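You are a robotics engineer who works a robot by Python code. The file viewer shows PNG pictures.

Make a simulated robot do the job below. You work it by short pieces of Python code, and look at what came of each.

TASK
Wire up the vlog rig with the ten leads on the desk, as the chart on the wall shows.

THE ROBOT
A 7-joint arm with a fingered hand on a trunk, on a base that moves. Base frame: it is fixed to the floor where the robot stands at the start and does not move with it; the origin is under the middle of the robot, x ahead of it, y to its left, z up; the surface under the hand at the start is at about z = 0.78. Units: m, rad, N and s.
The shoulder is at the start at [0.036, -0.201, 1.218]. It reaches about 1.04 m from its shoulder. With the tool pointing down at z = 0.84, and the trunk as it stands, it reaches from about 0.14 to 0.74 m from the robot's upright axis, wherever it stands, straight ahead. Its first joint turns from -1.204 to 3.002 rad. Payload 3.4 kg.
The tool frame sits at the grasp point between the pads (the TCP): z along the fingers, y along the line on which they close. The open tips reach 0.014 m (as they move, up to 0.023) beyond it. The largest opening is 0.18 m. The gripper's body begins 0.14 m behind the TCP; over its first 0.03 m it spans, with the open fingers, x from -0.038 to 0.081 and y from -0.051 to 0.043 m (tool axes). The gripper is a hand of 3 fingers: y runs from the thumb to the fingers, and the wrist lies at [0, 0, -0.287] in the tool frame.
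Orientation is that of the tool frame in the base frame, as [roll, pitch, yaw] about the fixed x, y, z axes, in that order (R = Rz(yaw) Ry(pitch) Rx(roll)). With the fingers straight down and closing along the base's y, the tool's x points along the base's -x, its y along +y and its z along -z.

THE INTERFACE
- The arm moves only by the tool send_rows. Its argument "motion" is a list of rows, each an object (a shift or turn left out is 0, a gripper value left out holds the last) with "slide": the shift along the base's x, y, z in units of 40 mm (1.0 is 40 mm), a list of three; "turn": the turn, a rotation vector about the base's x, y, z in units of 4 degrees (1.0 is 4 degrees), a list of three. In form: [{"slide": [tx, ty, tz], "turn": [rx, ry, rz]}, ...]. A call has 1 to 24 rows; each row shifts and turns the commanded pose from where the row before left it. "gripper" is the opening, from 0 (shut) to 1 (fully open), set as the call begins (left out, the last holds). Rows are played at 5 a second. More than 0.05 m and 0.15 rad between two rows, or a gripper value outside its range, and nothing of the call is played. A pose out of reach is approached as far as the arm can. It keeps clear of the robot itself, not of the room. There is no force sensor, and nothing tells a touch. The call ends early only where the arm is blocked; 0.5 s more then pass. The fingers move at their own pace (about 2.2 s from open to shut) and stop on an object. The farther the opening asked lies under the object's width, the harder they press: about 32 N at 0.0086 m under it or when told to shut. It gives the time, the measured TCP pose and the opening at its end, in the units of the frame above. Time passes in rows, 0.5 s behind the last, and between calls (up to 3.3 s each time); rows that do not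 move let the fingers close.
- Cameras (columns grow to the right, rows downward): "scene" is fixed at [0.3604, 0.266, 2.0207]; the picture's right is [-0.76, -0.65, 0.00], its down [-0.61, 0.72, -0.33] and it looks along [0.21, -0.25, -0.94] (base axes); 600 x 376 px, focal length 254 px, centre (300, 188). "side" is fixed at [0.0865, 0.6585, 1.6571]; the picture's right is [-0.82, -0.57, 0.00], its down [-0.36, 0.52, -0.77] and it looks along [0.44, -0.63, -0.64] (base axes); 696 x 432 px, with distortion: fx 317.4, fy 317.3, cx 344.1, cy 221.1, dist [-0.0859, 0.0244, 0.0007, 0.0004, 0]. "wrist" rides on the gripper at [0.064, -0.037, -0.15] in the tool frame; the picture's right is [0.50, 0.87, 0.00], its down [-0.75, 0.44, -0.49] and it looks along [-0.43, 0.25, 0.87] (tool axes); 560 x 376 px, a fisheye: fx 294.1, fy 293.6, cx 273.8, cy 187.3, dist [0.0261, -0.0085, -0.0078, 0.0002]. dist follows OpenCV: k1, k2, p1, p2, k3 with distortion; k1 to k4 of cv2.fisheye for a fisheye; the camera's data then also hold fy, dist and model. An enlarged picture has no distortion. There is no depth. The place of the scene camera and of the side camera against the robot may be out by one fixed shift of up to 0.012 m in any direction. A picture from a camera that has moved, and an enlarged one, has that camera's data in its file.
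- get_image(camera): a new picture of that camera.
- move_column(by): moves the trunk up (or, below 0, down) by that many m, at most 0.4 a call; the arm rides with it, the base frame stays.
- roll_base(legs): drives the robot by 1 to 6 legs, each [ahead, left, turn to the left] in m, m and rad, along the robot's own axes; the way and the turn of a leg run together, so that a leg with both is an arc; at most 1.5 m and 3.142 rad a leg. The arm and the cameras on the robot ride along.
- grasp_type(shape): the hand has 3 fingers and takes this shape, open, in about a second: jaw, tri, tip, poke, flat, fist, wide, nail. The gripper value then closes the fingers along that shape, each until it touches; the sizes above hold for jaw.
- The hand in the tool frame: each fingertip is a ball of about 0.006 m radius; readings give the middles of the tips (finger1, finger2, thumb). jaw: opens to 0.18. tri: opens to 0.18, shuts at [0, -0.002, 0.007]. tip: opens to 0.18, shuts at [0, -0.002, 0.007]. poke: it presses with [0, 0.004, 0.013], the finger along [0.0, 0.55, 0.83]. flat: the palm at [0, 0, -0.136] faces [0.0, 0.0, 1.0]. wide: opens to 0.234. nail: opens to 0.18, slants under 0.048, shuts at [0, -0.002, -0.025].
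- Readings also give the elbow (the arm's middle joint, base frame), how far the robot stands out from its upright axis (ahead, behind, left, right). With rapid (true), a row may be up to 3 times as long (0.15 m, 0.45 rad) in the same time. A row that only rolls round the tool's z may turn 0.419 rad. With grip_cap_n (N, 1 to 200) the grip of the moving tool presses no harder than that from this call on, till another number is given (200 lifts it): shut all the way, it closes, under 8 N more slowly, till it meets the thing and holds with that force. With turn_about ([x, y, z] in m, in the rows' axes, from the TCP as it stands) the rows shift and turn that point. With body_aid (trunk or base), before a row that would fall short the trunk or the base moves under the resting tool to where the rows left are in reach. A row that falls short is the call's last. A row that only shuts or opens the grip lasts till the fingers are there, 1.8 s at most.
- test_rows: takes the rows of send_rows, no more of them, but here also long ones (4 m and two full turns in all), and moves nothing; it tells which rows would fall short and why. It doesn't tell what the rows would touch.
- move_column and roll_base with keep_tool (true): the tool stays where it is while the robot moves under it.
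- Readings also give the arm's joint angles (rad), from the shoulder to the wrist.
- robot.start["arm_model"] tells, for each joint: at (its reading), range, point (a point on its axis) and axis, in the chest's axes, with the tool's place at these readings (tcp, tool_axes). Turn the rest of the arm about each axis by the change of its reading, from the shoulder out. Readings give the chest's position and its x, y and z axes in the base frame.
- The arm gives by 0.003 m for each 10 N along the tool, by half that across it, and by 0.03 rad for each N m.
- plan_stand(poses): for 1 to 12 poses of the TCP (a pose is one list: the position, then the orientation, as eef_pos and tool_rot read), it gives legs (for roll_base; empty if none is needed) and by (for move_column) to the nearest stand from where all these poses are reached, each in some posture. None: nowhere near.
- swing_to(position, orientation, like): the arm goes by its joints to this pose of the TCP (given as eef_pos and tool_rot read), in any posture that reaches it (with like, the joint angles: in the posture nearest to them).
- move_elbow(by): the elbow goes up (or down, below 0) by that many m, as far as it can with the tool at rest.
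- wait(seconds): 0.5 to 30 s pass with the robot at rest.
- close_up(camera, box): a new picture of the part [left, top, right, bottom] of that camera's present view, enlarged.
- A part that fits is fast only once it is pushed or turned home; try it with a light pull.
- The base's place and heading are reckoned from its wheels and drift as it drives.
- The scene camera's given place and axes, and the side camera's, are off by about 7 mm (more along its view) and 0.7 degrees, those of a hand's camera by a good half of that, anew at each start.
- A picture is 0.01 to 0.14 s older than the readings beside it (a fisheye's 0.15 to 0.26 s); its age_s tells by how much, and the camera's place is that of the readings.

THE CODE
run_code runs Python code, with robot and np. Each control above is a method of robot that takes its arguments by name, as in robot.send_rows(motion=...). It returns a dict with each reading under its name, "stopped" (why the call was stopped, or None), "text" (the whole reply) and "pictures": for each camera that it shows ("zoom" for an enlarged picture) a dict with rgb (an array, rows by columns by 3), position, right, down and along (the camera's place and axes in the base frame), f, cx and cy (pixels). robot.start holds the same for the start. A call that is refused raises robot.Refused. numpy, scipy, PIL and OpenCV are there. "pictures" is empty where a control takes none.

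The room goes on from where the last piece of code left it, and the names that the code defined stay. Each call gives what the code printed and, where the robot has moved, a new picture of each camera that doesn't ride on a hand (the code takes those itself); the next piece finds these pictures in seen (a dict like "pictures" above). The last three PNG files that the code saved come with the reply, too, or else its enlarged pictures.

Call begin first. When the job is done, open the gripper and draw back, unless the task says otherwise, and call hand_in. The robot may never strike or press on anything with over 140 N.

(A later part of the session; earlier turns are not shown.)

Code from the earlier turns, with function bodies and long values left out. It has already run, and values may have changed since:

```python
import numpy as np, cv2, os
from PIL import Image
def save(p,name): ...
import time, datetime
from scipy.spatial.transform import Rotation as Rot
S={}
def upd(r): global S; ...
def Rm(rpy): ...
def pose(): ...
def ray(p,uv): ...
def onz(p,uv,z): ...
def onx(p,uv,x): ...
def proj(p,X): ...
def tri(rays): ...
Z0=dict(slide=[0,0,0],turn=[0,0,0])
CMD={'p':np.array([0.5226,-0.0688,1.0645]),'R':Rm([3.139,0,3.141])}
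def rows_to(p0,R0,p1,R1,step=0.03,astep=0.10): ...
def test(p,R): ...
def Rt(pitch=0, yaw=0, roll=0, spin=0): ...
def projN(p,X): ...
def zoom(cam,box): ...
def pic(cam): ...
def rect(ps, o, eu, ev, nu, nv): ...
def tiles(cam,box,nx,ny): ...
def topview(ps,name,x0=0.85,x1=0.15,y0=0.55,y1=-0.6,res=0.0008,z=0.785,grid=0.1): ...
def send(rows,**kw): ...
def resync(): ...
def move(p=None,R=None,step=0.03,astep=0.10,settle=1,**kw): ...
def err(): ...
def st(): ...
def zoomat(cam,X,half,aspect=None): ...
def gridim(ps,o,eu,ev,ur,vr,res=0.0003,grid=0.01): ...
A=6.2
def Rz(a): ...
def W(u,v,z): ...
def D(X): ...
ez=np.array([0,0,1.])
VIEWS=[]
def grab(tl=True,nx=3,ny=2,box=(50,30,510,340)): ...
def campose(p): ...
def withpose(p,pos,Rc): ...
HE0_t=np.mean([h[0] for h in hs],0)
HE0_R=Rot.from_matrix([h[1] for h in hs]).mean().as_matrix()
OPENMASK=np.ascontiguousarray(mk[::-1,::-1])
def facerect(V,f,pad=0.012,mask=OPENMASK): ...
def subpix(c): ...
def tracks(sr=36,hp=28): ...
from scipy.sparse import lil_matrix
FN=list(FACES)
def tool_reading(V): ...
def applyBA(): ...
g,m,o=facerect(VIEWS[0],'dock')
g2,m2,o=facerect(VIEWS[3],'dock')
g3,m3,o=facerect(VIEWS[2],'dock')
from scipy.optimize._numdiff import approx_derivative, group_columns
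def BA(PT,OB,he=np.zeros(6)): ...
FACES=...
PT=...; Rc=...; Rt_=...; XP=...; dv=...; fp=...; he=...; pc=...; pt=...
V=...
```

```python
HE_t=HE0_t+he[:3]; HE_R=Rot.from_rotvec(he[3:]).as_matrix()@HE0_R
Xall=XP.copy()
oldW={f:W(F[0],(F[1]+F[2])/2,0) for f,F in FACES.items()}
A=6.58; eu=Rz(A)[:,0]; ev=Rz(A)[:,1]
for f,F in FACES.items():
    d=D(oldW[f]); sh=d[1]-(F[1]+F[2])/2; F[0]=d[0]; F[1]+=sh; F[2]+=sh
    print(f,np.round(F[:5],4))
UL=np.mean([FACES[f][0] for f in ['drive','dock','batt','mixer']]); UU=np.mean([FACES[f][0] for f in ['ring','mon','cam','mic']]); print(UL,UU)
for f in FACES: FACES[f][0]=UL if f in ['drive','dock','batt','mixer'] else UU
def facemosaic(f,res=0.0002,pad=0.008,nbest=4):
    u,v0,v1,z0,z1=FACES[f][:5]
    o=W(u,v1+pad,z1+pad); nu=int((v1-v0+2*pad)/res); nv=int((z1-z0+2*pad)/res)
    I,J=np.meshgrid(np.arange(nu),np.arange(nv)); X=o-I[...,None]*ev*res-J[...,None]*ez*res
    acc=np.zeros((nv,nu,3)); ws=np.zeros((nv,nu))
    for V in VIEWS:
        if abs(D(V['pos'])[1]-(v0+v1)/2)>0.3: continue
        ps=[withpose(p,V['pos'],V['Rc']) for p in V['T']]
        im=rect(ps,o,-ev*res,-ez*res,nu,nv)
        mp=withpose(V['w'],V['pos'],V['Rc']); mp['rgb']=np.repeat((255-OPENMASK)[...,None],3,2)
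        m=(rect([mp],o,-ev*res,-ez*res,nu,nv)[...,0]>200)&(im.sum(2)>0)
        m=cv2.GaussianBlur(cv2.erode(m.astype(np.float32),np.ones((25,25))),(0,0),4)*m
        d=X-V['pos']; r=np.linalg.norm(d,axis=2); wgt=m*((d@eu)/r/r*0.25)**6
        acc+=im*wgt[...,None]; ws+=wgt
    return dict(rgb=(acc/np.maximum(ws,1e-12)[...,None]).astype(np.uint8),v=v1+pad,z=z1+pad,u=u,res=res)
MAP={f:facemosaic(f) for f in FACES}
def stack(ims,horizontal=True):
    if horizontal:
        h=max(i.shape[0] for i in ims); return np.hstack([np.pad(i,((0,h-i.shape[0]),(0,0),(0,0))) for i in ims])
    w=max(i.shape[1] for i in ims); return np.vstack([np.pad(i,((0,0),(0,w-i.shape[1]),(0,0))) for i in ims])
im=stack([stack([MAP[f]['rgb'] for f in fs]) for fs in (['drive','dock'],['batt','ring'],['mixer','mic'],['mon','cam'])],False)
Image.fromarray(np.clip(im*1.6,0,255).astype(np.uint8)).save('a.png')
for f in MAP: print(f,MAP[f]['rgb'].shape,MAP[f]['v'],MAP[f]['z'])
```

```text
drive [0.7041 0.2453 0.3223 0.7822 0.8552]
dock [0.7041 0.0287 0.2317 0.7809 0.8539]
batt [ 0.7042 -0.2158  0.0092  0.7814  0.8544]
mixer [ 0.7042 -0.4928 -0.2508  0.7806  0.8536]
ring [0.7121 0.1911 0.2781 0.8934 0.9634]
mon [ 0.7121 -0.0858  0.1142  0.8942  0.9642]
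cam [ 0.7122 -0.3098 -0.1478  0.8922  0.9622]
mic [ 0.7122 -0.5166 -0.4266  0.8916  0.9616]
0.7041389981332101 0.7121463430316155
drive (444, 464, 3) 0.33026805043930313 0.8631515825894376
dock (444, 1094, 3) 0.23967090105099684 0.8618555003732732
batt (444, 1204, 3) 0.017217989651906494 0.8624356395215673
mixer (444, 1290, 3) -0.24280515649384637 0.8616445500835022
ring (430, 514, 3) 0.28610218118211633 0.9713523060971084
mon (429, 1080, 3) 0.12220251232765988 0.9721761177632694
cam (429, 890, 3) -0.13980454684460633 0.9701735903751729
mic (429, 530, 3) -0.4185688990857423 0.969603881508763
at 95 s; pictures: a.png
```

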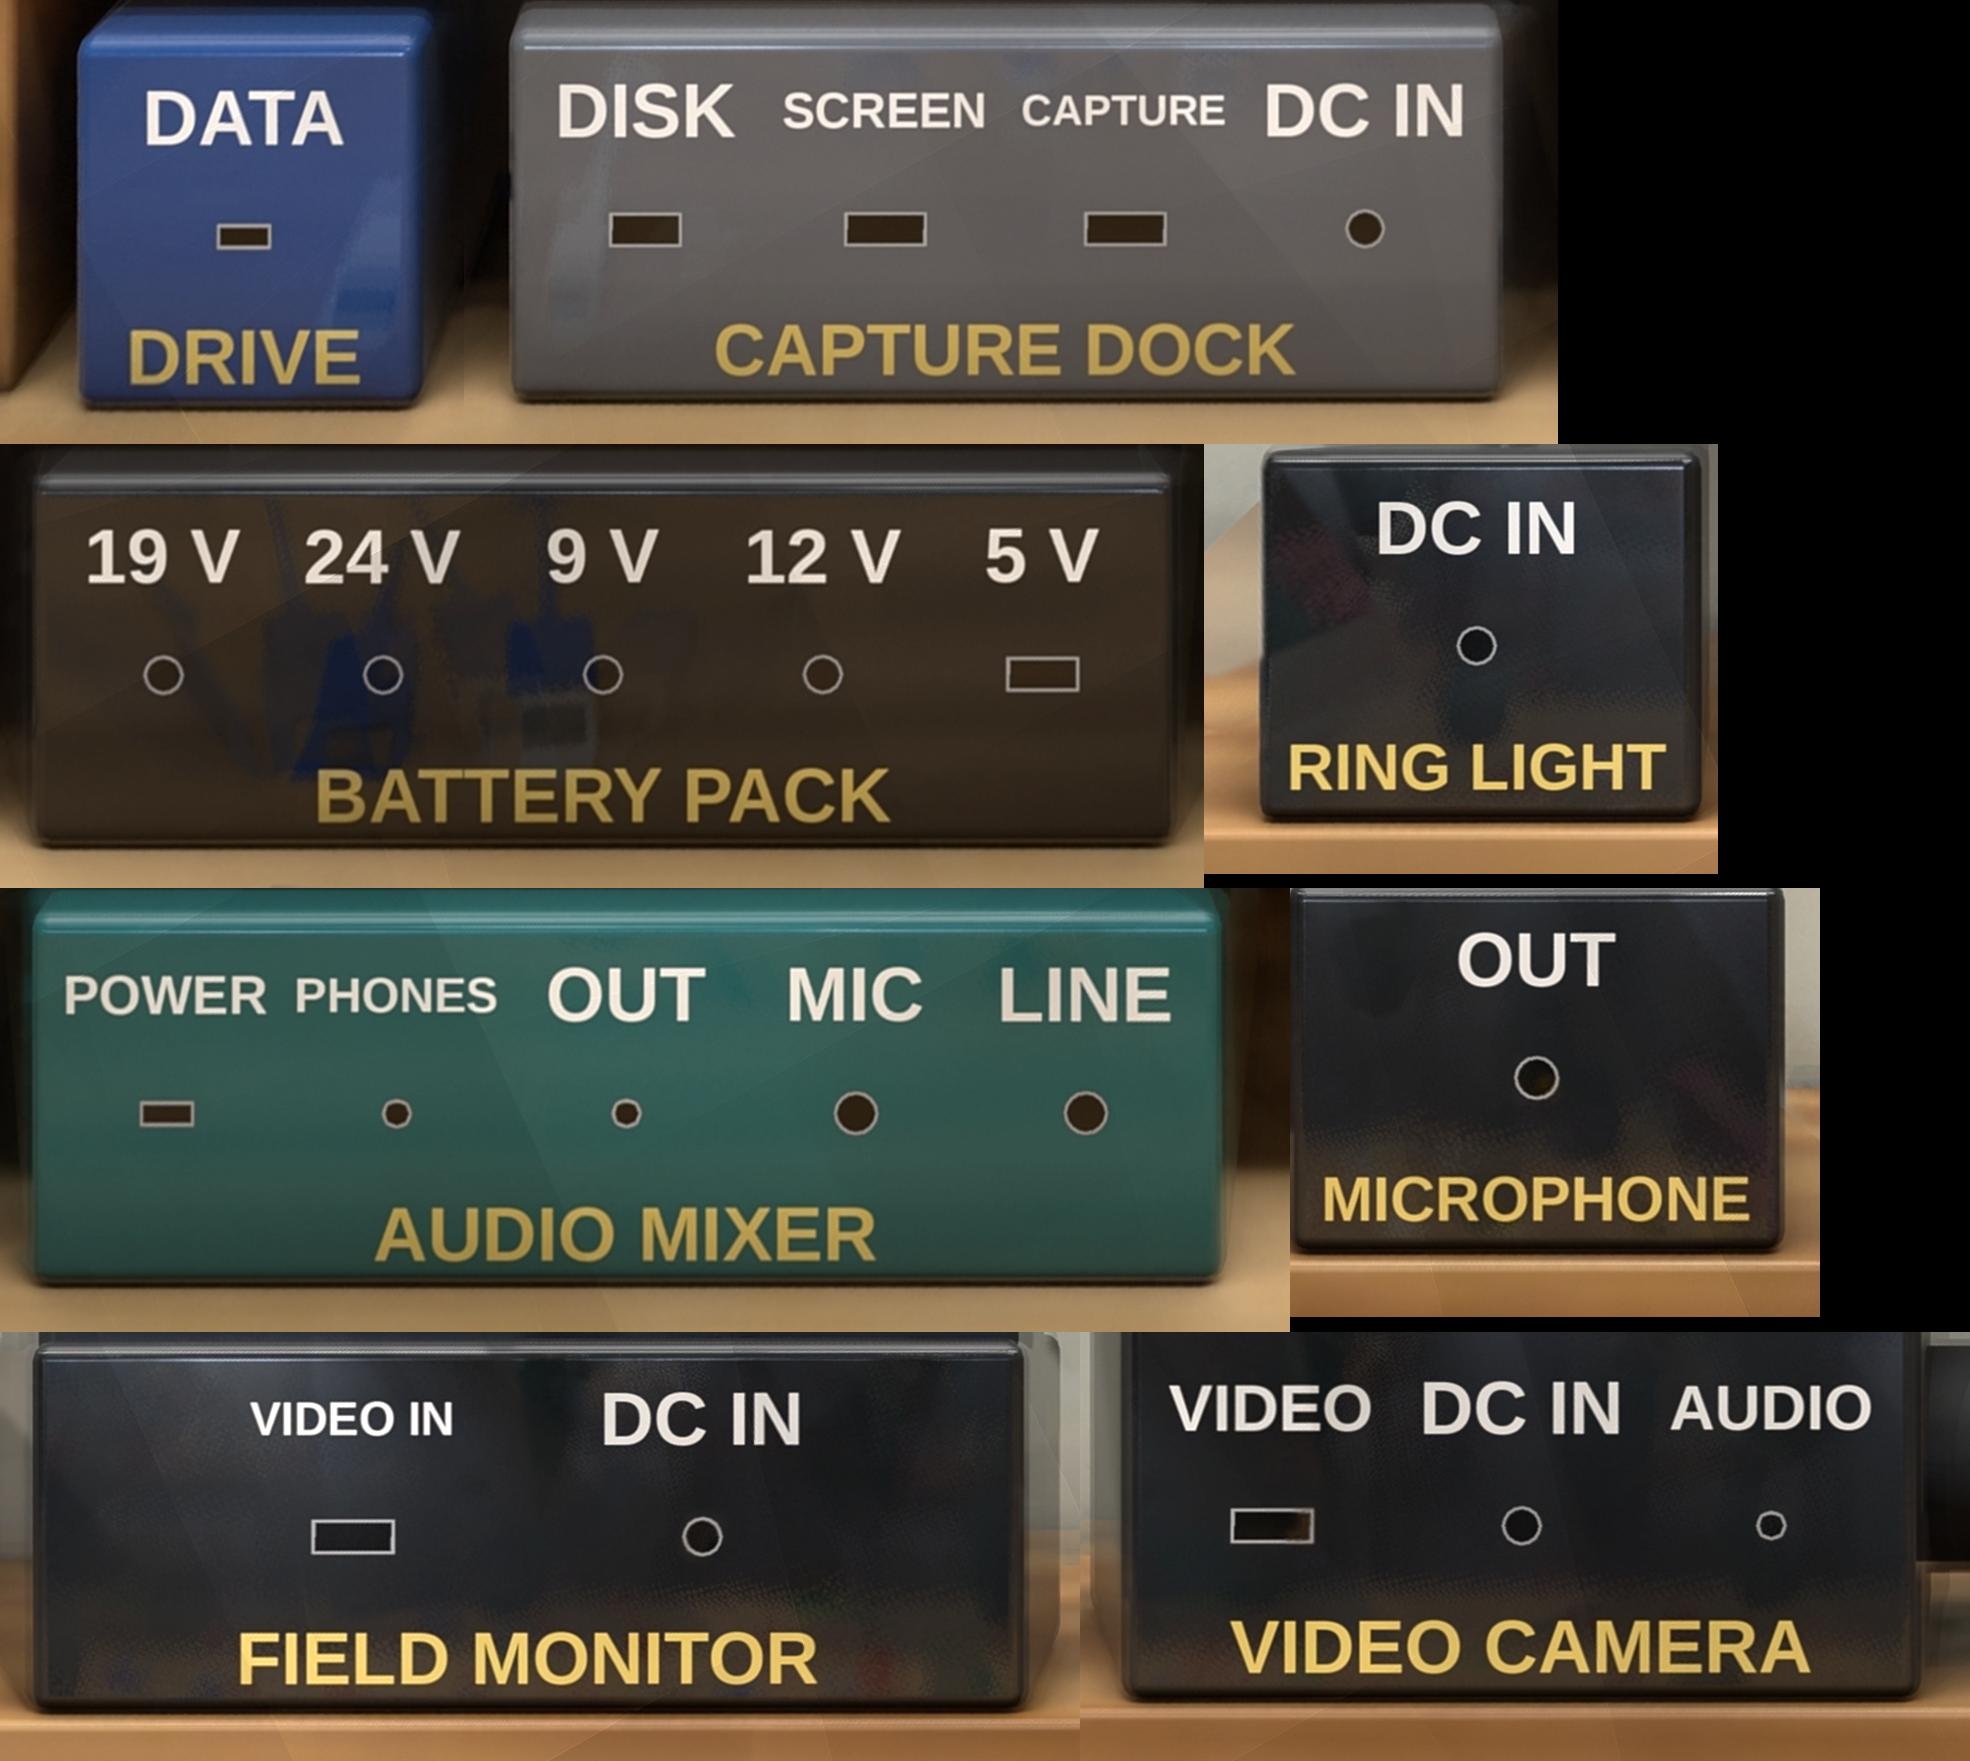

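```python
approx={'drive.DATA':(244,236),'dock.DISK':(181,229),'dock.SCREEN':(421,229),'dock.CAPTURE':(661,229),'dock.DC':(901,228),
'batt.19':(163,231),'batt.24':(383,231),'batt.9':(603,231),'batt.12':(823,231),'batt.5':(1042,230),'ring.DC':(272,201),
'mixer.POWER':(167,225),'mixer.PHONES':(397,225),'mixer.OUT':(626,225),'mixer.MIC':(856,225),'mixer.LINE':(1086,225),'mic.OUT':(246,190),
'mon.VIDEO':(353,204),'mon.DC':(702,204),'cam.VIDEO':(192,194),'cam.DC':(442,194),'cam.AUDIO':(691,194)}
SOCK={}
for n,(x,y) in approx.items():
    M=MAP[n.split('.')[0]]; g=M['rgb'].min(2).astype(float)[y-28:y+29,x-52:x+53]
    th=(np.median(g)+g.max())/2*0.9
    gg=cv2.resize(g,None,fx=4,fy=4,interpolation=cv2.INTER_CUBIC)
    cs,_=cv2.findContours((gg>th).astype(np.uint8),cv2.RETR_EXTERNAL,cv2.CHAIN_APPROX_NONE); c=cv2.convexHull(np.vstack([c for c in cs if len(c)>60]))
    m=cv2.moments(c); cx=(m['m10']/m['m00']+0.5)/4-0.5+x-52; cy=(m['m01']/m['m00']+0.5)/4-0.5+y-28; bw=cv2.boundingRect(c)
    SOCK[n]=np.array([M['u'],M['v']-cx*M['res'],M['z']-cy*M['res']]); print(n,SOCK[n]*1000,round(cx-x,1),round(cy-y,1),bw[2]*0.05,bw[3]*0.05)
# features for localisation
FEAT=[]
for f,M in MAP.items():
    g=cv2.cvtColor(M['rgb'],cv2.COLOR_RGB2GRAY); M['g']=g
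    sk=[s for n,s in SOCK.items() if n.startswith(f+'.')]; sy=int((M['z']-sk[0][2])/M['res'])
    m=np.zeros(g.shape,np.uint8); m[sy-140:sy-95,70:-60]=1; m[sy+100:sy+138,70:-60]=1
    c=cv2.goodFeaturesToTrack(cv2.GaussianBlur(g,(0,0),2),80,0.03,30,mask=m,blockSize=19).reshape(-1,2).astype(int)
    c=list(c)+[np.array([int(round((M['v']-s[1])/M['res'])),sy]) for s in sk]
    for x,y in c: FEAT.append((f,x,y,W(M['u'],M['v']-x*M['res'],M['z']-y*M['res'])))
print(len(FEAT))
```

```text
drive.DATA [704.139  281.5581 815.9027] -0.5 0.2 11.05 5.300000000000001
dock.DISK [704.139  203.5032 815.978 ] -0.2 0.4 14.8 7.15
dock.SCREEN [704.139  155.4741 816.106 ] -0.0 -0.3 16.7 7.1000000000000005
dock.CAPTURE [704.139  107.5041 816.1597] -0.2 -0.5 16.75 7.1000000000000005
dock.DC [704.139   59.546  816.2102] -0.4 0.2 8.15 8.0
batt.19 [704.139  -15.3871 816.3011] 0.0 -0.3 8.200000000000001 8.0
batt.24 [704.139  -59.3253 816.3402] -0.3 -0.5 8.15 8.0
batt.9 [ 704.139  -103.2925  816.3853] -0.4 -0.7 8.200000000000001 8.0
batt.12 [ 704.139  -147.2662  816.4421] -0.6 -1.0 8.200000000000001 8.0
batt.5 [ 704.139  -191.2149  816.4697] 0.2 -0.2 14.8 7.15
ring.DC [712.1463 231.6447 931.0944] 0.3 0.3 8.15 7.9
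mixer.POWER [ 704.139  -276.1191  816.5506] -0.4 0.5 11.05 5.4
mixer.PHONES [ 704.139  -322.0771  816.6113] -0.6 0.2 6.15 6.050000000000001
mixer.OUT [ 704.139 -368.02   816.649] 0.1 -0.0 6.15 6.0
mixer.MIC [ 704.139  -413.9368  816.6715] -0.3 -0.1 9.05 8.85
mixer.LINE [ 704.139  -459.9     816.7137] -0.5 -0.3 9.05 8.9
mic.OUT [ 712.1463 -467.8139  931.6932] 0.2 -0.4 9.05 8.8
mon.VIDEO [712.1463  51.6487 931.2978] -0.2 0.4 16.8 7.050000000000001
mon.DC [712.1463 -18.2106 931.333 ] 0.1 0.2 8.15 7.95
cam.VIDEO [ 712.1463 -178.0929  931.4868] -0.6 -0.6 16.7 7.050000000000001
cam.DC [ 712.1463 -228.0752  931.5092] -0.6 -0.7 8.15 7.95
cam.AUDIO [ 712.1463 -277.9875  931.5733] -0.1 -1.0 6.2 6.0
284
at 95 s; pictures: none, as the robot has not moved
```

```python
OFF={'R':np.eye(3),'t':np.zeros(3)}   # map = R@reported + t
def rep2map(p,R): return OFF['R']@p+OFF['t'],OFF['R']@R
def pose(): return rep2map(np.array(S['eef_pos']),Rm(S['tool_rot']))
def rows_to(p0,R0,p1,R1,step=0.03,astep=0.10):
    dp=OFF['R'].T@(p1-p0); rv=OFF['R'].T@Rot.from_matrix(R1@R0.T).as_rotvec()
    n=max(1,int(np.ceil(max(np.linalg.norm(dp)/step,np.linalg.norm(rv)/astep)-1e-9)))
    return [dict(slide=list(map(float,dp/n/0.04)),turn=list(map(float,np.degrees(rv/n)/4))) for _ in range(n)]
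def newview():
    w=pic('wrist'); V=dict(w=w,T=[],p=np.array(S['eef_pos']),R=Rm(S['tool_rot']))
    p,R=tool_reading(V); V['prep'],V['Rrep']=p,R
    V['tp'],V['tR']=rep2map(p,R); V['pos']=V['tp']+V['tR']@HE_t; V['Rc']=V['tR']@HE_R; V['n']=0
    return V
def vps(V): return [withpose(p,V['pos'],V['Rc']) for p in [V['w']]+V['T']]
def localize(V=None,sr=20,sig=(0.0012,0.004),verbose=False,maxt=6,thr=0.85):
    V=V or newview(); hp=26
    w=withpose(V['w'],V['pos'],V['Rc']); X=np.array([f[3] for f in FEAT]); uv=projN(w,X)
    d=X-V['pos']; r=np.linalg.norm(d,axis=1)
    ok=(uv[:,0]>55)&(uv[:,0]<505)&(uv[:,1]>12)&(uv[:,1]<364)&(r<0.42)&((d@eu)/r>0.35)&((d@V['Rc'][:,2])>0)
    if ok.sum()<6: return V
    if not V.get('tiled'):
        bx=[(55+150*i,4+123*j,55+150*(i+1),4+123*(j+1)) for i in range(3) for j in range(3)]
        cnt=[(ok&(uv[:,0]>=b[0])&(uv[:,0]<b[2])&(uv[:,1]>=b[1])&(uv[:,1]<b[3])).sum() for b in bx]
        T=[zoom('wrist',[bx[i][0]-2,bx[i][1]-2,bx[i][2]+2,bx[i][3]+2]) for i in np.argsort(cnt)[::-1][:maxt] if cnt[i]>=4]
        V['T']=T+V['T']; V['tiled']=True
    p0,R0=V['tp'].copy(),V['tR'].copy(); x=np.zeros(6)
    for rnd in range(2):
        ps=vps(V); obs=[]
        for f,M in MAP.items():
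            idx=[i for i in np.where(ok)[0] if FEAT[i][0]==f]
            if not idx: continue
            pad=sr+hp; h,wd=M['g'].shape; res=M['res']; o=W(M['u'],M['v']+pad*res,M['z']+pad*res)
            g=cv2.cvtColor(rect(ps,o,-ev*res,-ez*res,wd+2*pad,h+2*pad),cv2.COLOR_RGB2GRAY)
            for i in idx:
                _,fx,fy,Xi=FEAT[i]; tpl=M['g'][fy-hp:fy+hp+1,fx-hp:fx+hp+1]
                s=subpix(cv2.matchTemplate(g[fy:fy+2*pad+1,fx:fx+2*pad+1],tpl,cv2.TM_CCOEFF_NORMED))
                if s is None or s[2]<thr: continue
                Y=Xi-ev*res*(s[0]-sr)-ez*res*(s[1]-sr); dc=V['Rc'].T@(Y-V['pos']); obs.append((Xi,dc/np.linalg.norm(dc)))
        if len(obs)<5: V['n']=len(obs); return V
        Xs=np.array([o[0] for o in obs]); dcs=np.array([o[1] for o in obs]); sg=np.array([sig[0]]*3+[sig[1]]*3)
        def resf(x):
            R=Rot.from_rotvec(x[3:]).as_matrix()@R0; p=p0+x[:3]; c=(Xs-(p+R@HE_t))@(R@HE_R); c/=np.linalg.norm(c,axis=1)[:,None]
            return np.concatenate([((c-dcs)/0.0003).ravel(),x/sg])
        for it in range(14):
            r=resf(x); J=approx_derivative(resf,x,method='2-point',abs_step=1e-7); nr=np.linalg.norm(r[:-6].reshape(-1,3),axis=1); c=max(1.2,30*0.55**it)
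            wt=np.concatenate([np.repeat(1/(1+(nr/c)**2)**(1 if it<8 else 2),3),np.ones(6)]); H=(J*wt[:,None]).T@J; x=x-np.linalg.solve(H,(J*wt[:,None]).T@r)
        V['tR']=Rot.from_rotvec(x[3:]).as_matrix()@R0; V['tp']=p0+x[:3]; V['pos']=V['tp']+V['tR']@HE_t; V['Rc']=V['tR']@HE_R
        V['n']=int((nr<2).sum()); V['med']=float(np.median(nr)); V['sd']=np.sqrt(np.diag(np.linalg.inv(H)))
        if np.abs(x[:3]).max()<0.0015 and np.abs(x[3:]).max()<0.005: break
        sr=8
    if verbose: print('loc n',V['n'],'/',len(obs),'med %.2f'%V['med'],'d',(x*1000).round(2),'sd',(V['sd']*1000).round(2))
    return V
ZD=0.781
t0=time.time(); V=localize(verbose=True); print(time.time()-t0, (V['tp']-pt[13])*1000)
print(test(W(0.60,-0.30,0.95),Rt(0,A)))
```

```text
loc n 92 / 95 med 0.29 d [ 0.77  0.24  0.39 -1.19  0.02 -0.24] sd [0.08 0.1  0.07 0.28 0.42 0.42]
10.365234136581421 [ 0.0128 -0.0505  0.0635]
every row is in reach
fingertips at the last pose, as now bent (base frame): [[0.544, -0.19, 0.944], [0.71, -0.172, 0.945], [0.642, -0.324, 0.944]]
at 95 s; pictures: scene, side, 235_zoom.png, 236_zoom.png, 237_zoom.png
```

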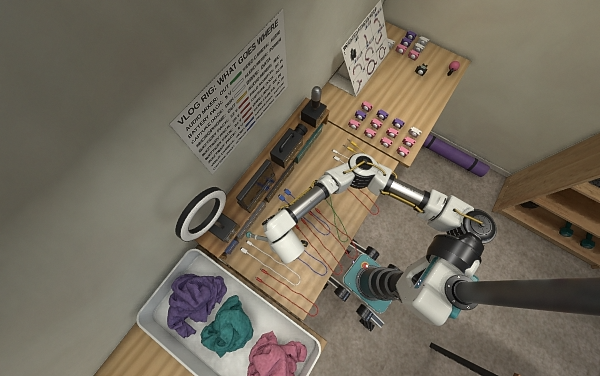

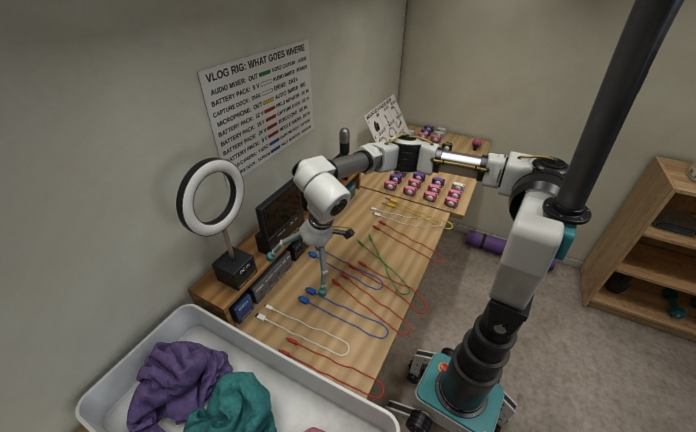

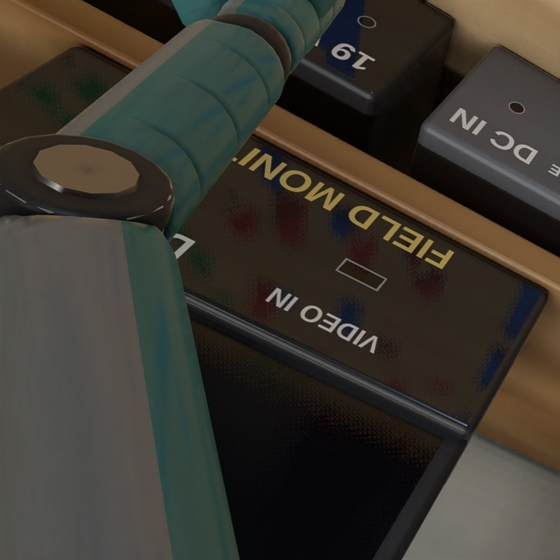

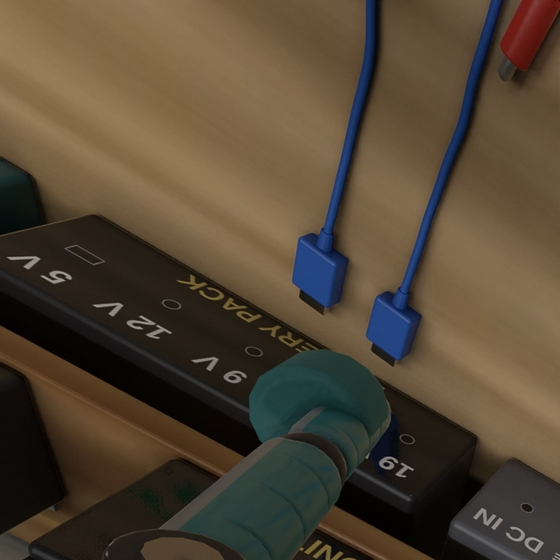

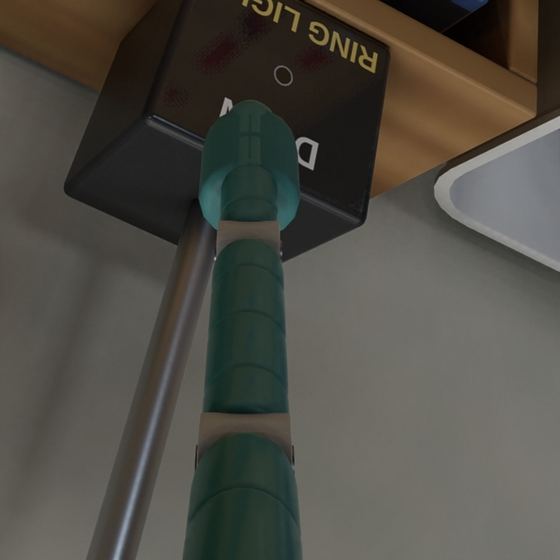

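```python
send([Z0],gripper=0.15)
move(W(0.58,-0.28,0.93),Rt(10,A)); move(W(0.615,-0.28,ZD+0.03),Rt(0,A),settle=3); st()
V=localize(verbose=True); print(D(V['tp']))
Image.fromarray(V['w']['rgb'][::-1,::-1]).save('a.png')
z=zoomat('side',V['tp'],36); save(z,'b.png')
```

```text
t 103.9 p [0.6448, -0.206, 0.8149] w 0.0288 q [1.33, 0.644, -1.353, 1.182, -1.806, 1.518, 1.972] elb [0.3479, -0.4059, 1.1338] err [1.77 1.68 3.9 ] [0.03 0.06 0.1 ]
loc n 48 / 51 med 0.30 d [-0.6  -0.15  0.28 -0.81  1.48 -2.05] sd [0.03 0.02 0.06 0.19 0.67 0.19]
[ 0.6157 -0.2787  0.8155]
at 104 s; pictures: scene, side, a.png, b.png
```

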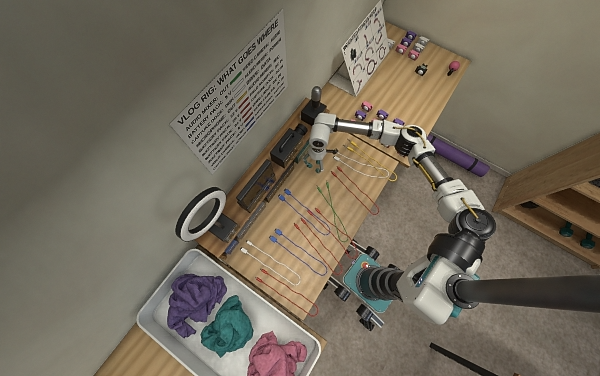

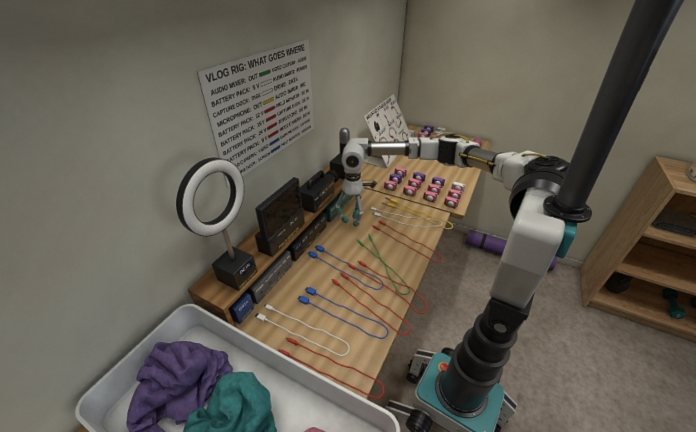

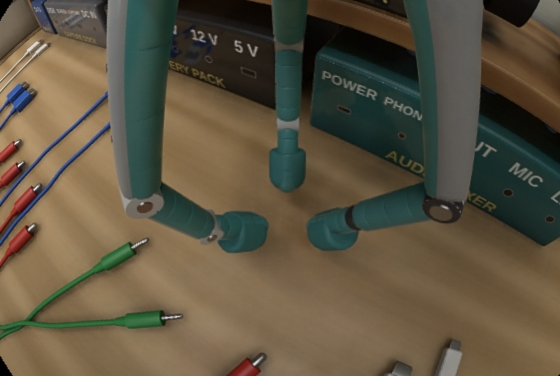

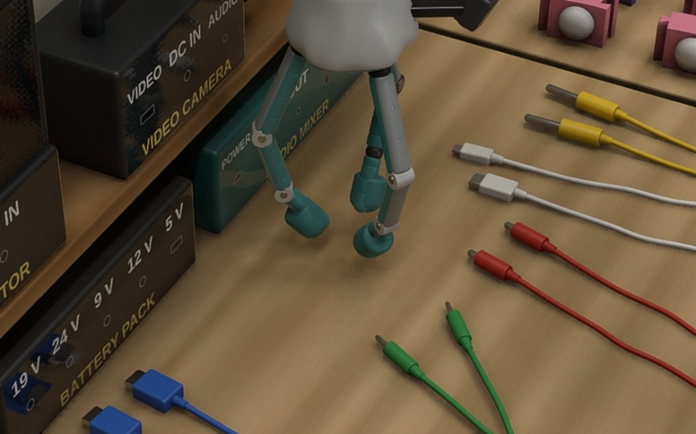

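```python
def rel(du=0,dv=0,dz=0,step=0.01,settle=2,**kw):
    return move(CMD['p']+eu*du+ev*dv+ez*dz,CMD['R'],step=step,settle=settle,**kw)
rel(dz=-0.012)
ims=[]
for i in range(8):
    V=localize(maxt=3); ft=np.array(S['fingertips'])
    print(i,'cmd',(D(CMD['p'])*1000).round(1),'act',(D(V['tp'])*1000).round(2),V['n'],'rot',(Rot.from_matrix(V['tR']@CMD['R'].T).as_rotvec()*1000).round(1),'tips r',(np.hypot(ft[:,0],ft[:,1])*1000).round(1),'z',(ft[:,2]*1000).round(1))
    if i in (0,4,7): ims.append(zoomat('side',V['tp'],20)['rgb'][60:400,150:550])
    if V['tp'][2]-CMD['p'][2]>0.0085 or i==7: break
    rel(dz=-0.0015)
ims.append(zoomat('side',V['tp'],20)['rgb'][60:400,150:550])
Image.fromarray(stack(ims)).save('a.png')
```

```text
0 cmd [ 615. -280.  799.] act [ 616.29 -278.53  804.21] 40 rot [-0.6  1.6 -0.9] tips r [20.2 19.3 19.7] z [6.5 7.1 7.1]
1 cmd [ 615.  -280.   797.5] act [ 616.03 -278.75  801.32] 37 rot [-0.6  1.4 -0.6] tips r [20.2 19.3 19.7] z [6.5 7.1 7.1]
2 cmd [ 615. -280.  796.] act [ 615.49 -278.63  799.56] 35 rot [-0.7  1.2 -0.6] tips r [20.2 19.3 19.7] z [6.5 7.1 7.1]
3 cmd [ 615.  -280.   794.5] act [ 615.08 -279.05  798.06] 34 rot [-0.7  1.3 -0.6] tips r [20.2 19.3 19.7] z [6.5 7.1 7.1]
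4 cmd [ 615. -280.  793.] act [ 615.12 -278.96  796.39] 34 rot [-0.7  1.3 -0.7] tips r [20.2 19.3 19.7] z [6.5 7.1 7.1]
5 cmd [ 615.  -280.   791.5] act [ 615.7  -279.15  795.05] 29 rot [-0.6  1.3 -0.9] tips r [20.2 19.3 19.7] z [6.5 7.1 7.1]
6 cmd [ 615. -280.  790.] act [ 615.62 -278.25  795.17] 32 rot [ 1.3  0.3 -0.5] tips r [19.1 19.1 19.7] z [7.8 7.1 7.1]
7 cmd [ 615.  -280.   788.5] act [ 615.49 -279.03  794.8 ] 29 rot [ 0.8  0.5 -1.1] tips r [20.  20.3 19.7] z [5.7 7.  7.1]
at 110 s; pictures: scene, side, a.png
```

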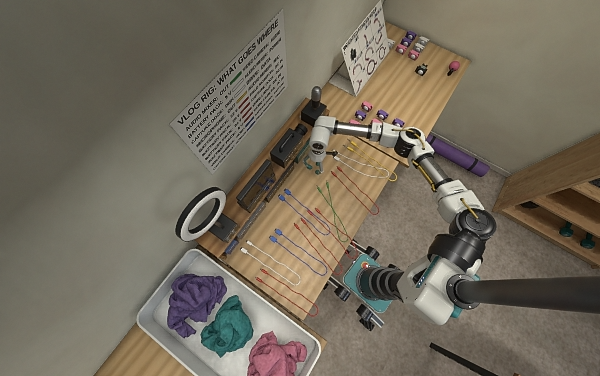

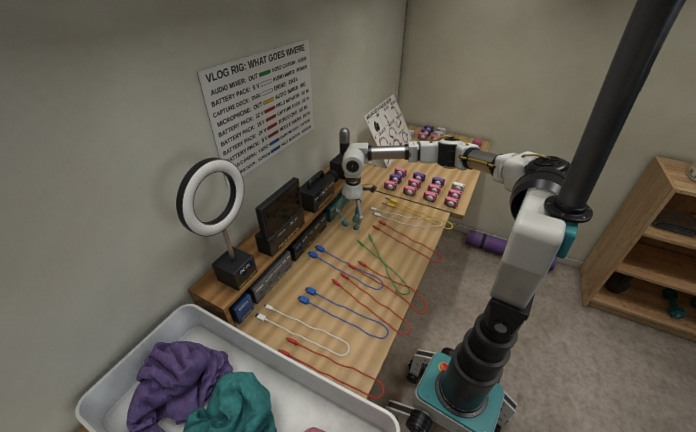

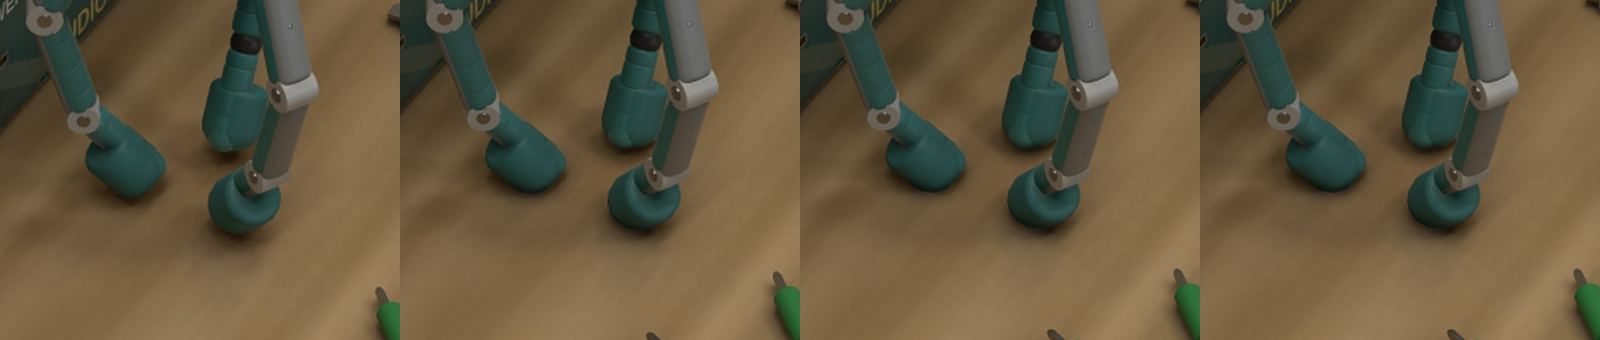

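```python
ZD=0.7818
rel(dz=0.05,step=0.02)
resync()
def wzoom(V,X,half=32):
    u,v=projN(withpose(V['w'],V['pos'],V['Rc']),X)[0]
    u=min(max(u,half),560-half); v=min(max(v,half),376-half)
    z=zoom('wrist',[u-half,v-half,u+half,v+half]); V['T'].append(z); return withpose(z,V['pos'],V['Rc'])
def top(V,u,v,z,hu=0.035,hv=0.035,res=0.00012,grid=0.01,half=None):
    X=W(u,v,z)
    if half is None: half=max(32,294*max(hu,hv)*1.25/np.linalg.norm(X-V['pos']))
    wzoom(V,X,half)
    return gridim(vps(V),W(0,0,z),-ev,-eu,(-v-hv,-v+hv),(-u-hu,-u+hu),res=res,grid=grid)
send([Z0],gripper=0.45)
move(W(0.555,-0.33,0.845),Rt(0,A,0,30),settle=3); st()
V=localize(verbose=True); Image.fromarray(V['w']['rgb'][::-1,::-1]).save('a.png')
im=top(V,0.52,-0.325,ZD+0.0055,hu=0.05,hv=0.05); Image.fromarray(im).save('b.png'); VR4=V
```

```text
t 114.3 p [0.5881, -0.2624, 0.8449] w 0.0802 q [1.306, 0.855, -1.297, 1.431, -1.784, 1.578, 2.527] elb [0.2989, -0.4698, 1.1401] err [-1.06  1.83 -0.1 ] [-0.07  0.22 -0.16]
loc n 51 / 52 med 0.30 d [ 0.29 -0.11  0.53 -1.09 -2.23  2.64] sd [0.05 0.05 0.15 0.24 1.01 0.26]
at 114 s; pictures: scene, side, a.png, b.png
```

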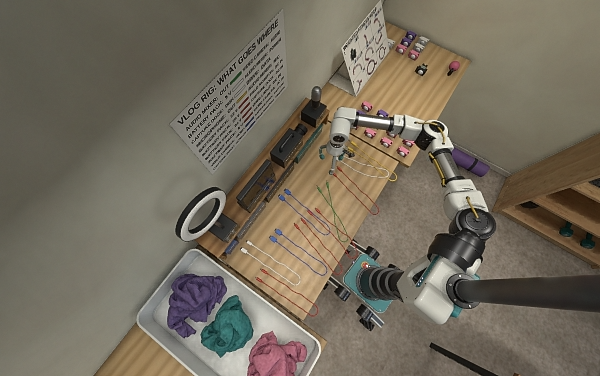

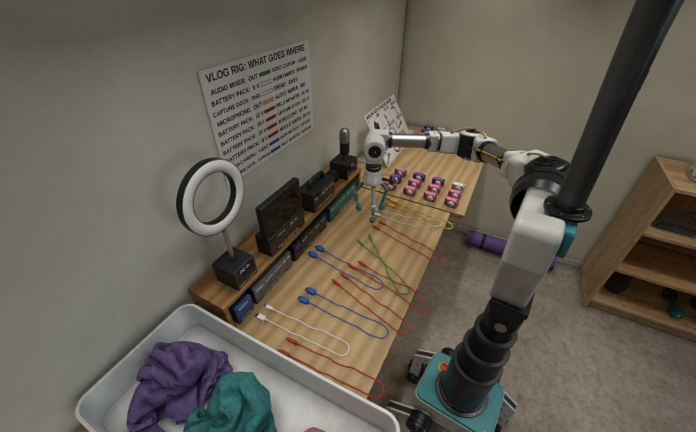

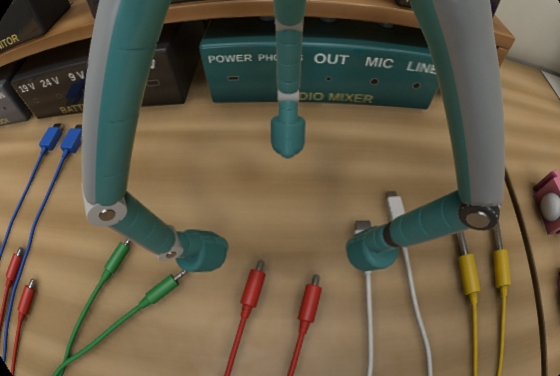

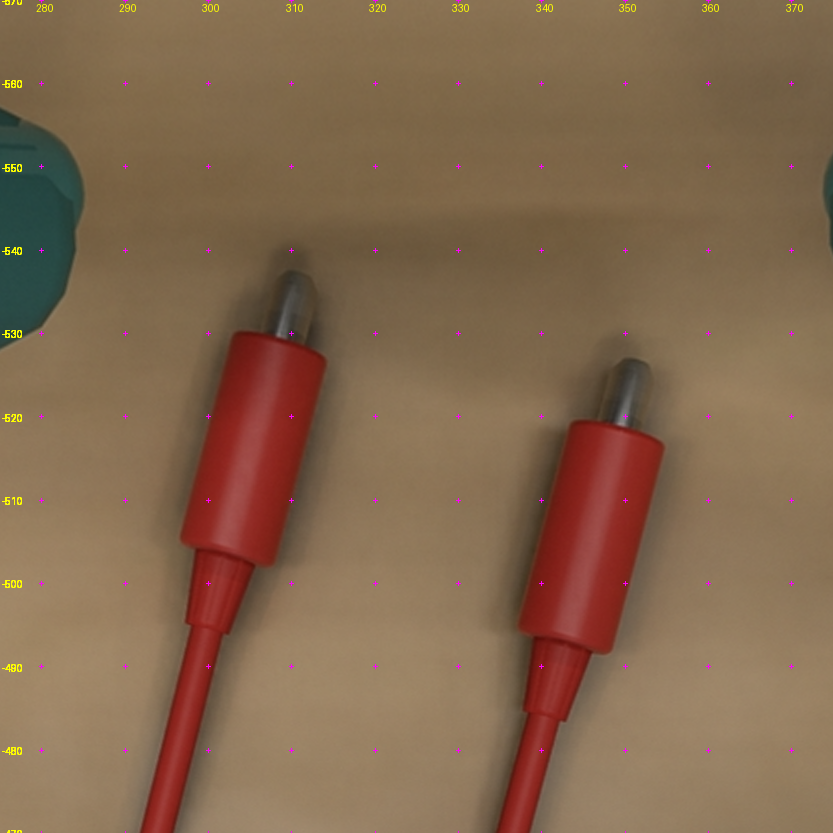

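```python
send([Z0],gripper=0.7)
move(W(0.62,-0.415,0.85),Rt(0,A,0,30),settle=3); st()
V=localize(verbose=True); VW2=V
im=top(V,0.56,-0.412,ZD+0.004,hu=0.05,hv=0.04); 
move(W(0.60,-0.50,0.87),Rt(0,A,0,30),settle=3); st()
V=localize(verbose=True); VY=V
im2=top(V,0.535,-0.503,ZD+0.007,hu=0.05,hv=0.04); Image.fromarray(stack([im,im2])).save('a.png')
move(W(0.595,-0.22,0.85),Rt(0,A,0,30),settle=3); st()
V=localize(verbose=True); VG=V
im=top(V,0.53,-0.22,ZD+0.0045,hu=0.05,hv=0.05); Image.fromarray(im).save('b.png')
```

```text
t 116.9 p [0.6622, -0.3397, 0.8499] w 0.1256 q [1.358, 0.782, -1.281, 1.042, -1.791, 1.566, 2.215] elb [0.3216, -0.4479, 1.1486] err [-1.27  1.52 -0.1 ] [-0.07  0.22 -0.16]
loc n 57 / 58 med 0.37 d [-0.18  0.35  0.75  0.87  1.58 -0.08] sd [0.04 0.04 0.04 0.24 0.44 0.34]
t 118.1 p [0.6533, -0.4283, 0.8692] w 0.1256 q [1.379, 0.88, -1.26, 0.969, -1.775, 1.583, 2.044] elb [0.3005, -0.4778, 1.1628] err [-0.04 -0.35 -0.8 ] [-0.07  0.22 -0.16]
loc n 46 / 47 med 0.15 d [-0.39  1.58  0.05  1.46 -0.58  0.28] sd [0.12 0.05 0.08 0.27 0.73 0.51]
t 120.8 p [0.6137, -0.1494, 0.8507] w 0.1256 q [1.353, 0.609, -1.321, 1.326, -1.813, 1.609, 2.665] elb [0.3581, -0.3948, 1.1355] err [-2.59  0.97  0.7 ] [-0.22  0.16 -0.16]
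loc n 71 / 73 med 0.20 d [ 1.75  0.3   0.64 -1.94  1.08 -0.36] sd [0.03 0.03 0.05 0.16 0.44 0.19]
at 121 s; pictures: scene, side, a.png, b.png
```

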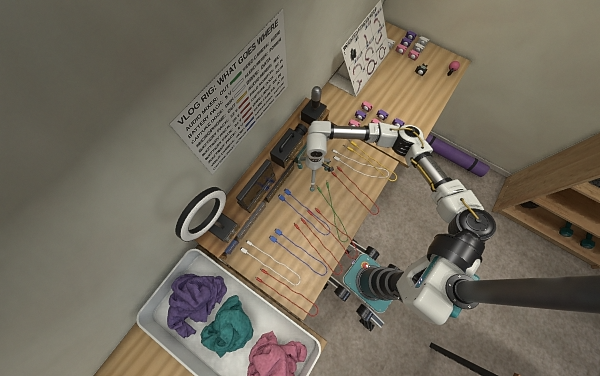

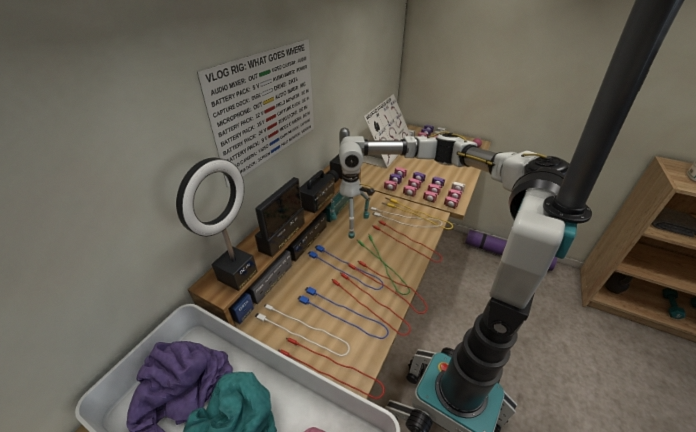

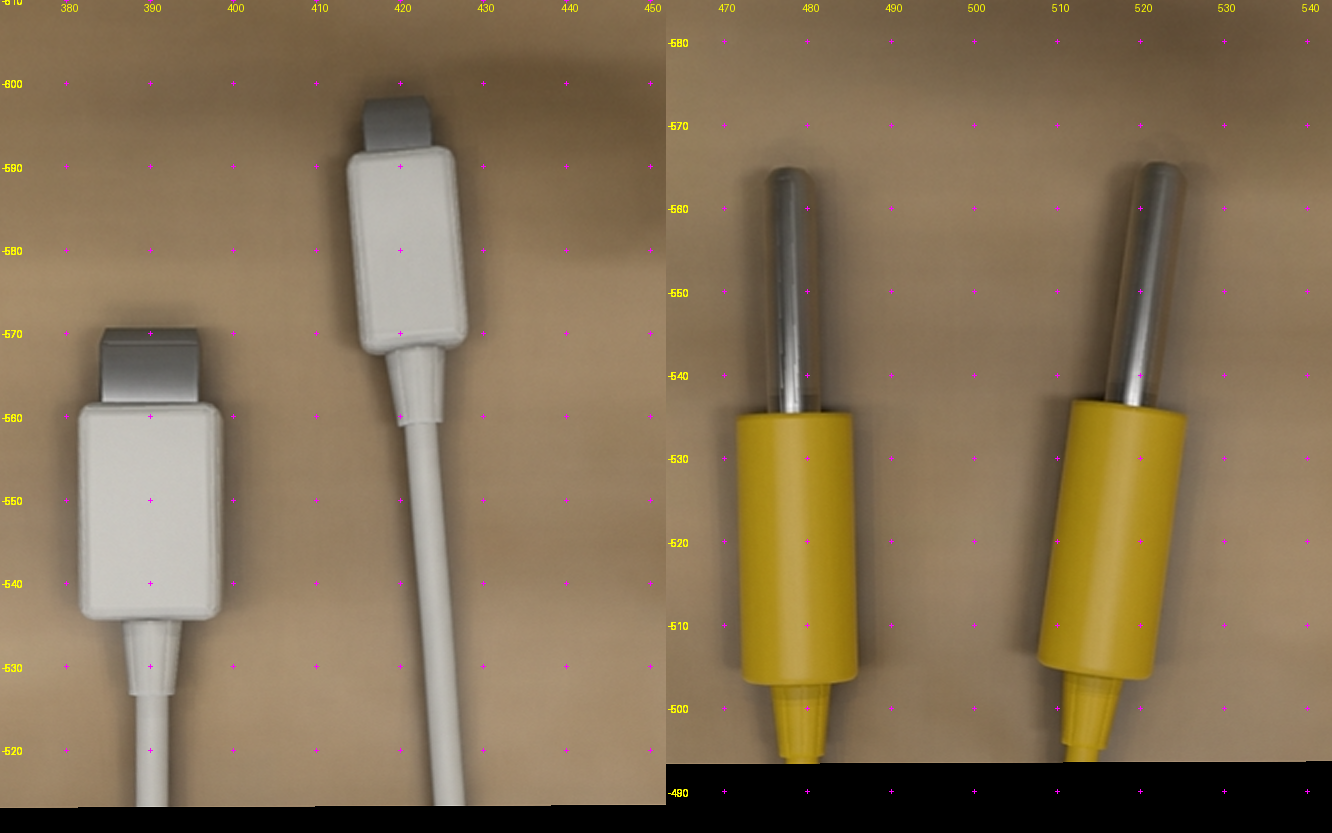

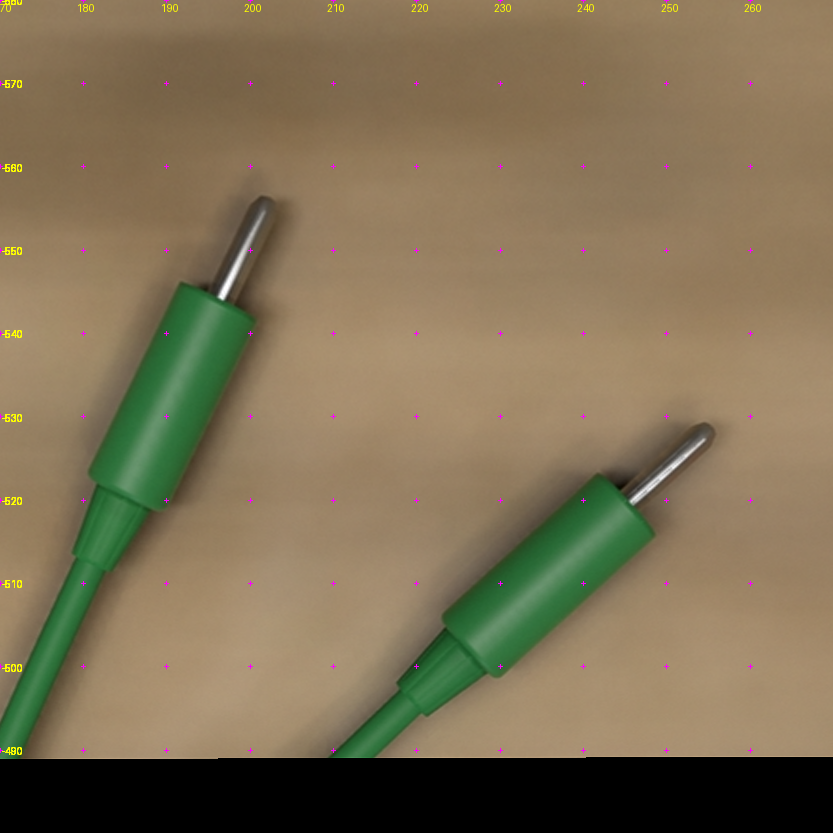

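```python
ETOP=np.array([-0.8660254,0.5,0]); PHI=50
PL=dict(dc=dict(kind='cyl',L=0.026,w=0.0115,h=0.0115,lp=0.0095,pw=0.0055,ph=0.0055,dp=0.0195),
        j35=dict(kind='cyl',L=0.0255,w=0.010,h=0.010,lp=0.014,pw=0.0035,ph=0.0035,dp=0.019),
        j63=dict(kind='cyl',L=0.032,w=0.014,h=0.014,lp=0.030,pw=0.00635,ph=0.00635,dp=0.022),
        usba=dict(kind='box',L=0.0255,w=0.017,h=0.009,lp=0.0095,pw=0.012,ph=0.0045,dp=0.020),
        usbc=dict(kind='box',L=0.024,w=0.013,h=0.008,lp=0.0065,pw=0.0083,ph=0.0025,dp=0.0185),
        hdmi=dict(kind='box',L=0.026,w=0.021,h=0.011,lp=0.009,pw=0.014,ph=0.0045,dp=0.021))
def rcon(t): return (PL[t]['w']/2+0.006)/0.8660254
def g_of_r(r): return float(max(0,2*(r-0.0058)/0.18))
def grasp_pose(t,u,v,yaw,hb=0.0065,r=None,phi=None):
    R=Rt(PHI if phi is None else phi,A+yaw,0,30); a=Rz(A+yaw)[:,0]; r=r or rcon(t)
    Pp=W(u,v,ZD+hb)-a*PL[t]['dp']
    return Pp-R@(-r/2*ETOP+np.array([0,0,0.007])),R
def testpath(ps):
    p0,R0=pose(); rows=[]
    for p,R in ps:
        rows+=rows_to(p0,R0,np.array(p),R,step=0.25,astep=0.6); p0,R0=np.array(p),R
    return robot.test_rows(motion=rows)['text']
for n,(t,u,v,yaw) in dict(Y1=('j63',0.5352,-0.4784,1.1),Y2=('j63',0.536,-0.5185,-7),R4=('dc',0.528,-0.308,-14.3),G2=('j35',0.519,-0.245,-48),B2=('hdmi',0.685,-0.05,-7),B1=('hdmi',0.59,0.14,-5),R1=('dc',0.545,0.33,0)).items():
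    p,R=grasp_pose(t,u,v,yaw); print(n,testpath([(p+ez*0.1,R),(p,R)]))
for n in ['mixer.MIC','mic.OUT','batt.5','dock.DC','drive.DATA','ring.DC']:
    s=SOCK[n]; p,R=grasp_pose('dc',s[0],s[1],0,hb=s[2]-ZD); print(n,testpath([(p-eu*0.1,R),(p,R)]))
```

```text
Y1 every row is in reach
fingertips at the last pose, as now bent (base frame): [[0.54, -0.359, 0.767], [0.614, -0.409, 0.847], [0.556, -0.478, 0.767]]
Y2 every row is in reach
fingertips at the last pose, as now bent (base frame): [[0.553, -0.392, 0.767], [0.62, -0.452, 0.847], [0.553, -0.512, 0.767]]
R4 would fall short: row 3 (row 3: joint 5, 7 at its end (1 is at the shoulder); short by 0.051 m and 0.017 rad; another posture of the arm reaches the last pose; with body_aid the robot looks for a place from which the rows are in reach)
fingertips at the last pose, as now bent (base frame): [[0.531, -0.18, 0.767], [0.59, -0.248, 0.846], [0.516, -0.299, 0.767]]
G2 would fall short: row 2, 3 (row 2: joint 6, 7 at its end (1 is at the shoulder); short by 0.052 m and 0.611 rad; another posture of the arm reaches the last pose; with body_aid the robot looks for a place from which the rows are in reach)
fingertips at the last pose, as now bent (base frame): [[0.556, -0.113, 0.766], [0.567, -0.202, 0.846], [0.477, -0.203, 0.767]]
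B2 would fall short: row 2, 3 (row 2: joint 5, 7 at its end (1 is at the shoulder); short by 0.018 m and 0.087 rad; another posture of the arm reaches the last pose; with body_aid the robot looks for a place from which the rows are in reach)
fingertips at the last pose, as now bent (base frame): [[0.65, 0.09, 0.769], [0.717, 0.03, 0.849], [0.65, -0.03, 0.769]]
B1 would fall short: row 2, 3 (row 2: joint 5, 7 at its end (1 is at the shoulder); short by 0.109 m and 0.279 rad; another posture of the arm reaches the last pose; with body_aid the robot looks for a place from which the rows are in reach)
fingertips at the last pose, as now bent (base frame): [[0.532, 0.267, 0.769], [0.601, 0.209, 0.849], [0.536, 0.147, 0.769]]
R1 would fall short: row 2, 3, 4 (row 2: joint 5, 7 at its end (1 is at the shoulder); short by 0.035 m and 0.052 rad; no clear posture reaches the last pose from here; it does with the base 0.071 m ahead and 0.071 to the left; it does with the tool turned by [0.052, 0.227, 0.105] rad about the base axes; with body_aid the robot looks for a place from which the rows are in reach)
fingertips at the last pose, as now bent (base frame): [[0.46, 0.447, 0.767], [0.534, 0.395, 0.847], [0.474, 0.327, 0.767]]
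mixer.MIC every row is in reach
fingertips at the last pose, as now bent (base frame): [[0.704, -0.274, 0.795], [0.777, -0.326, 0.875], [0.718, -0.393, 0.795]]
mic.OUT every row is in reach
fingertips at the last pose, as now bent (base frame): [[0.718, -0.327, 0.91], [0.791, -0.378, 0.99], [0.732, -0.446, 0.91]]
batt.5 every row is in reach
fingertips at the last pose, as now bent (base frame): [[0.678, -0.053, 0.795], [0.751, -0.104, 0.875], [0.692, -0.172, 0.795]]
dock.DC would fall short: row 2, 3 (row 2: joint 5, 7 at its end (1 is at the shoulder); short by 0.059 m and 0.192 rad; another posture of the arm reaches the last pose; with body_aid the robot looks for a place from which the rows are in reach)
fingertips at the last pose, as now bent (base frame): [[0.649, 0.196, 0.795], [0.723, 0.145, 0.874], [0.663, 0.077, 0.795]]
drive.DATA would fall short: row 2, 3, 4 (row 2: joint 5, 7 at its end (1 is at the shoulder); short by 0.012 m and 0.035 rad; the last pose is in reach with the trunk moved by -0.05 m; with body_aid the robot looks for a place from which the rows are in reach)
fingertips at the last pose, as now bent (base frame): [[0.624, 0.417, 0.794], [0.697, 0.365, 0.874], [0.638, 0.298, 0.794]]
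ring.DC would fall short: row 2, 3 (row 2: joint 5, 7 at its end (1 is at the shoulder); short by 0.128 m and 0.244 rad; another posture of the arm reaches the last pose; with body_aid the robot looks for a place from which the rows are in reach)
fingertips at the last pose, as now bent (base frame): [[0.638, 0.368, 0.909], [0.711, 0.317, 0.989], [0.652, 0.249, 0.91]]
at 121 s; pictures: scene, side
```

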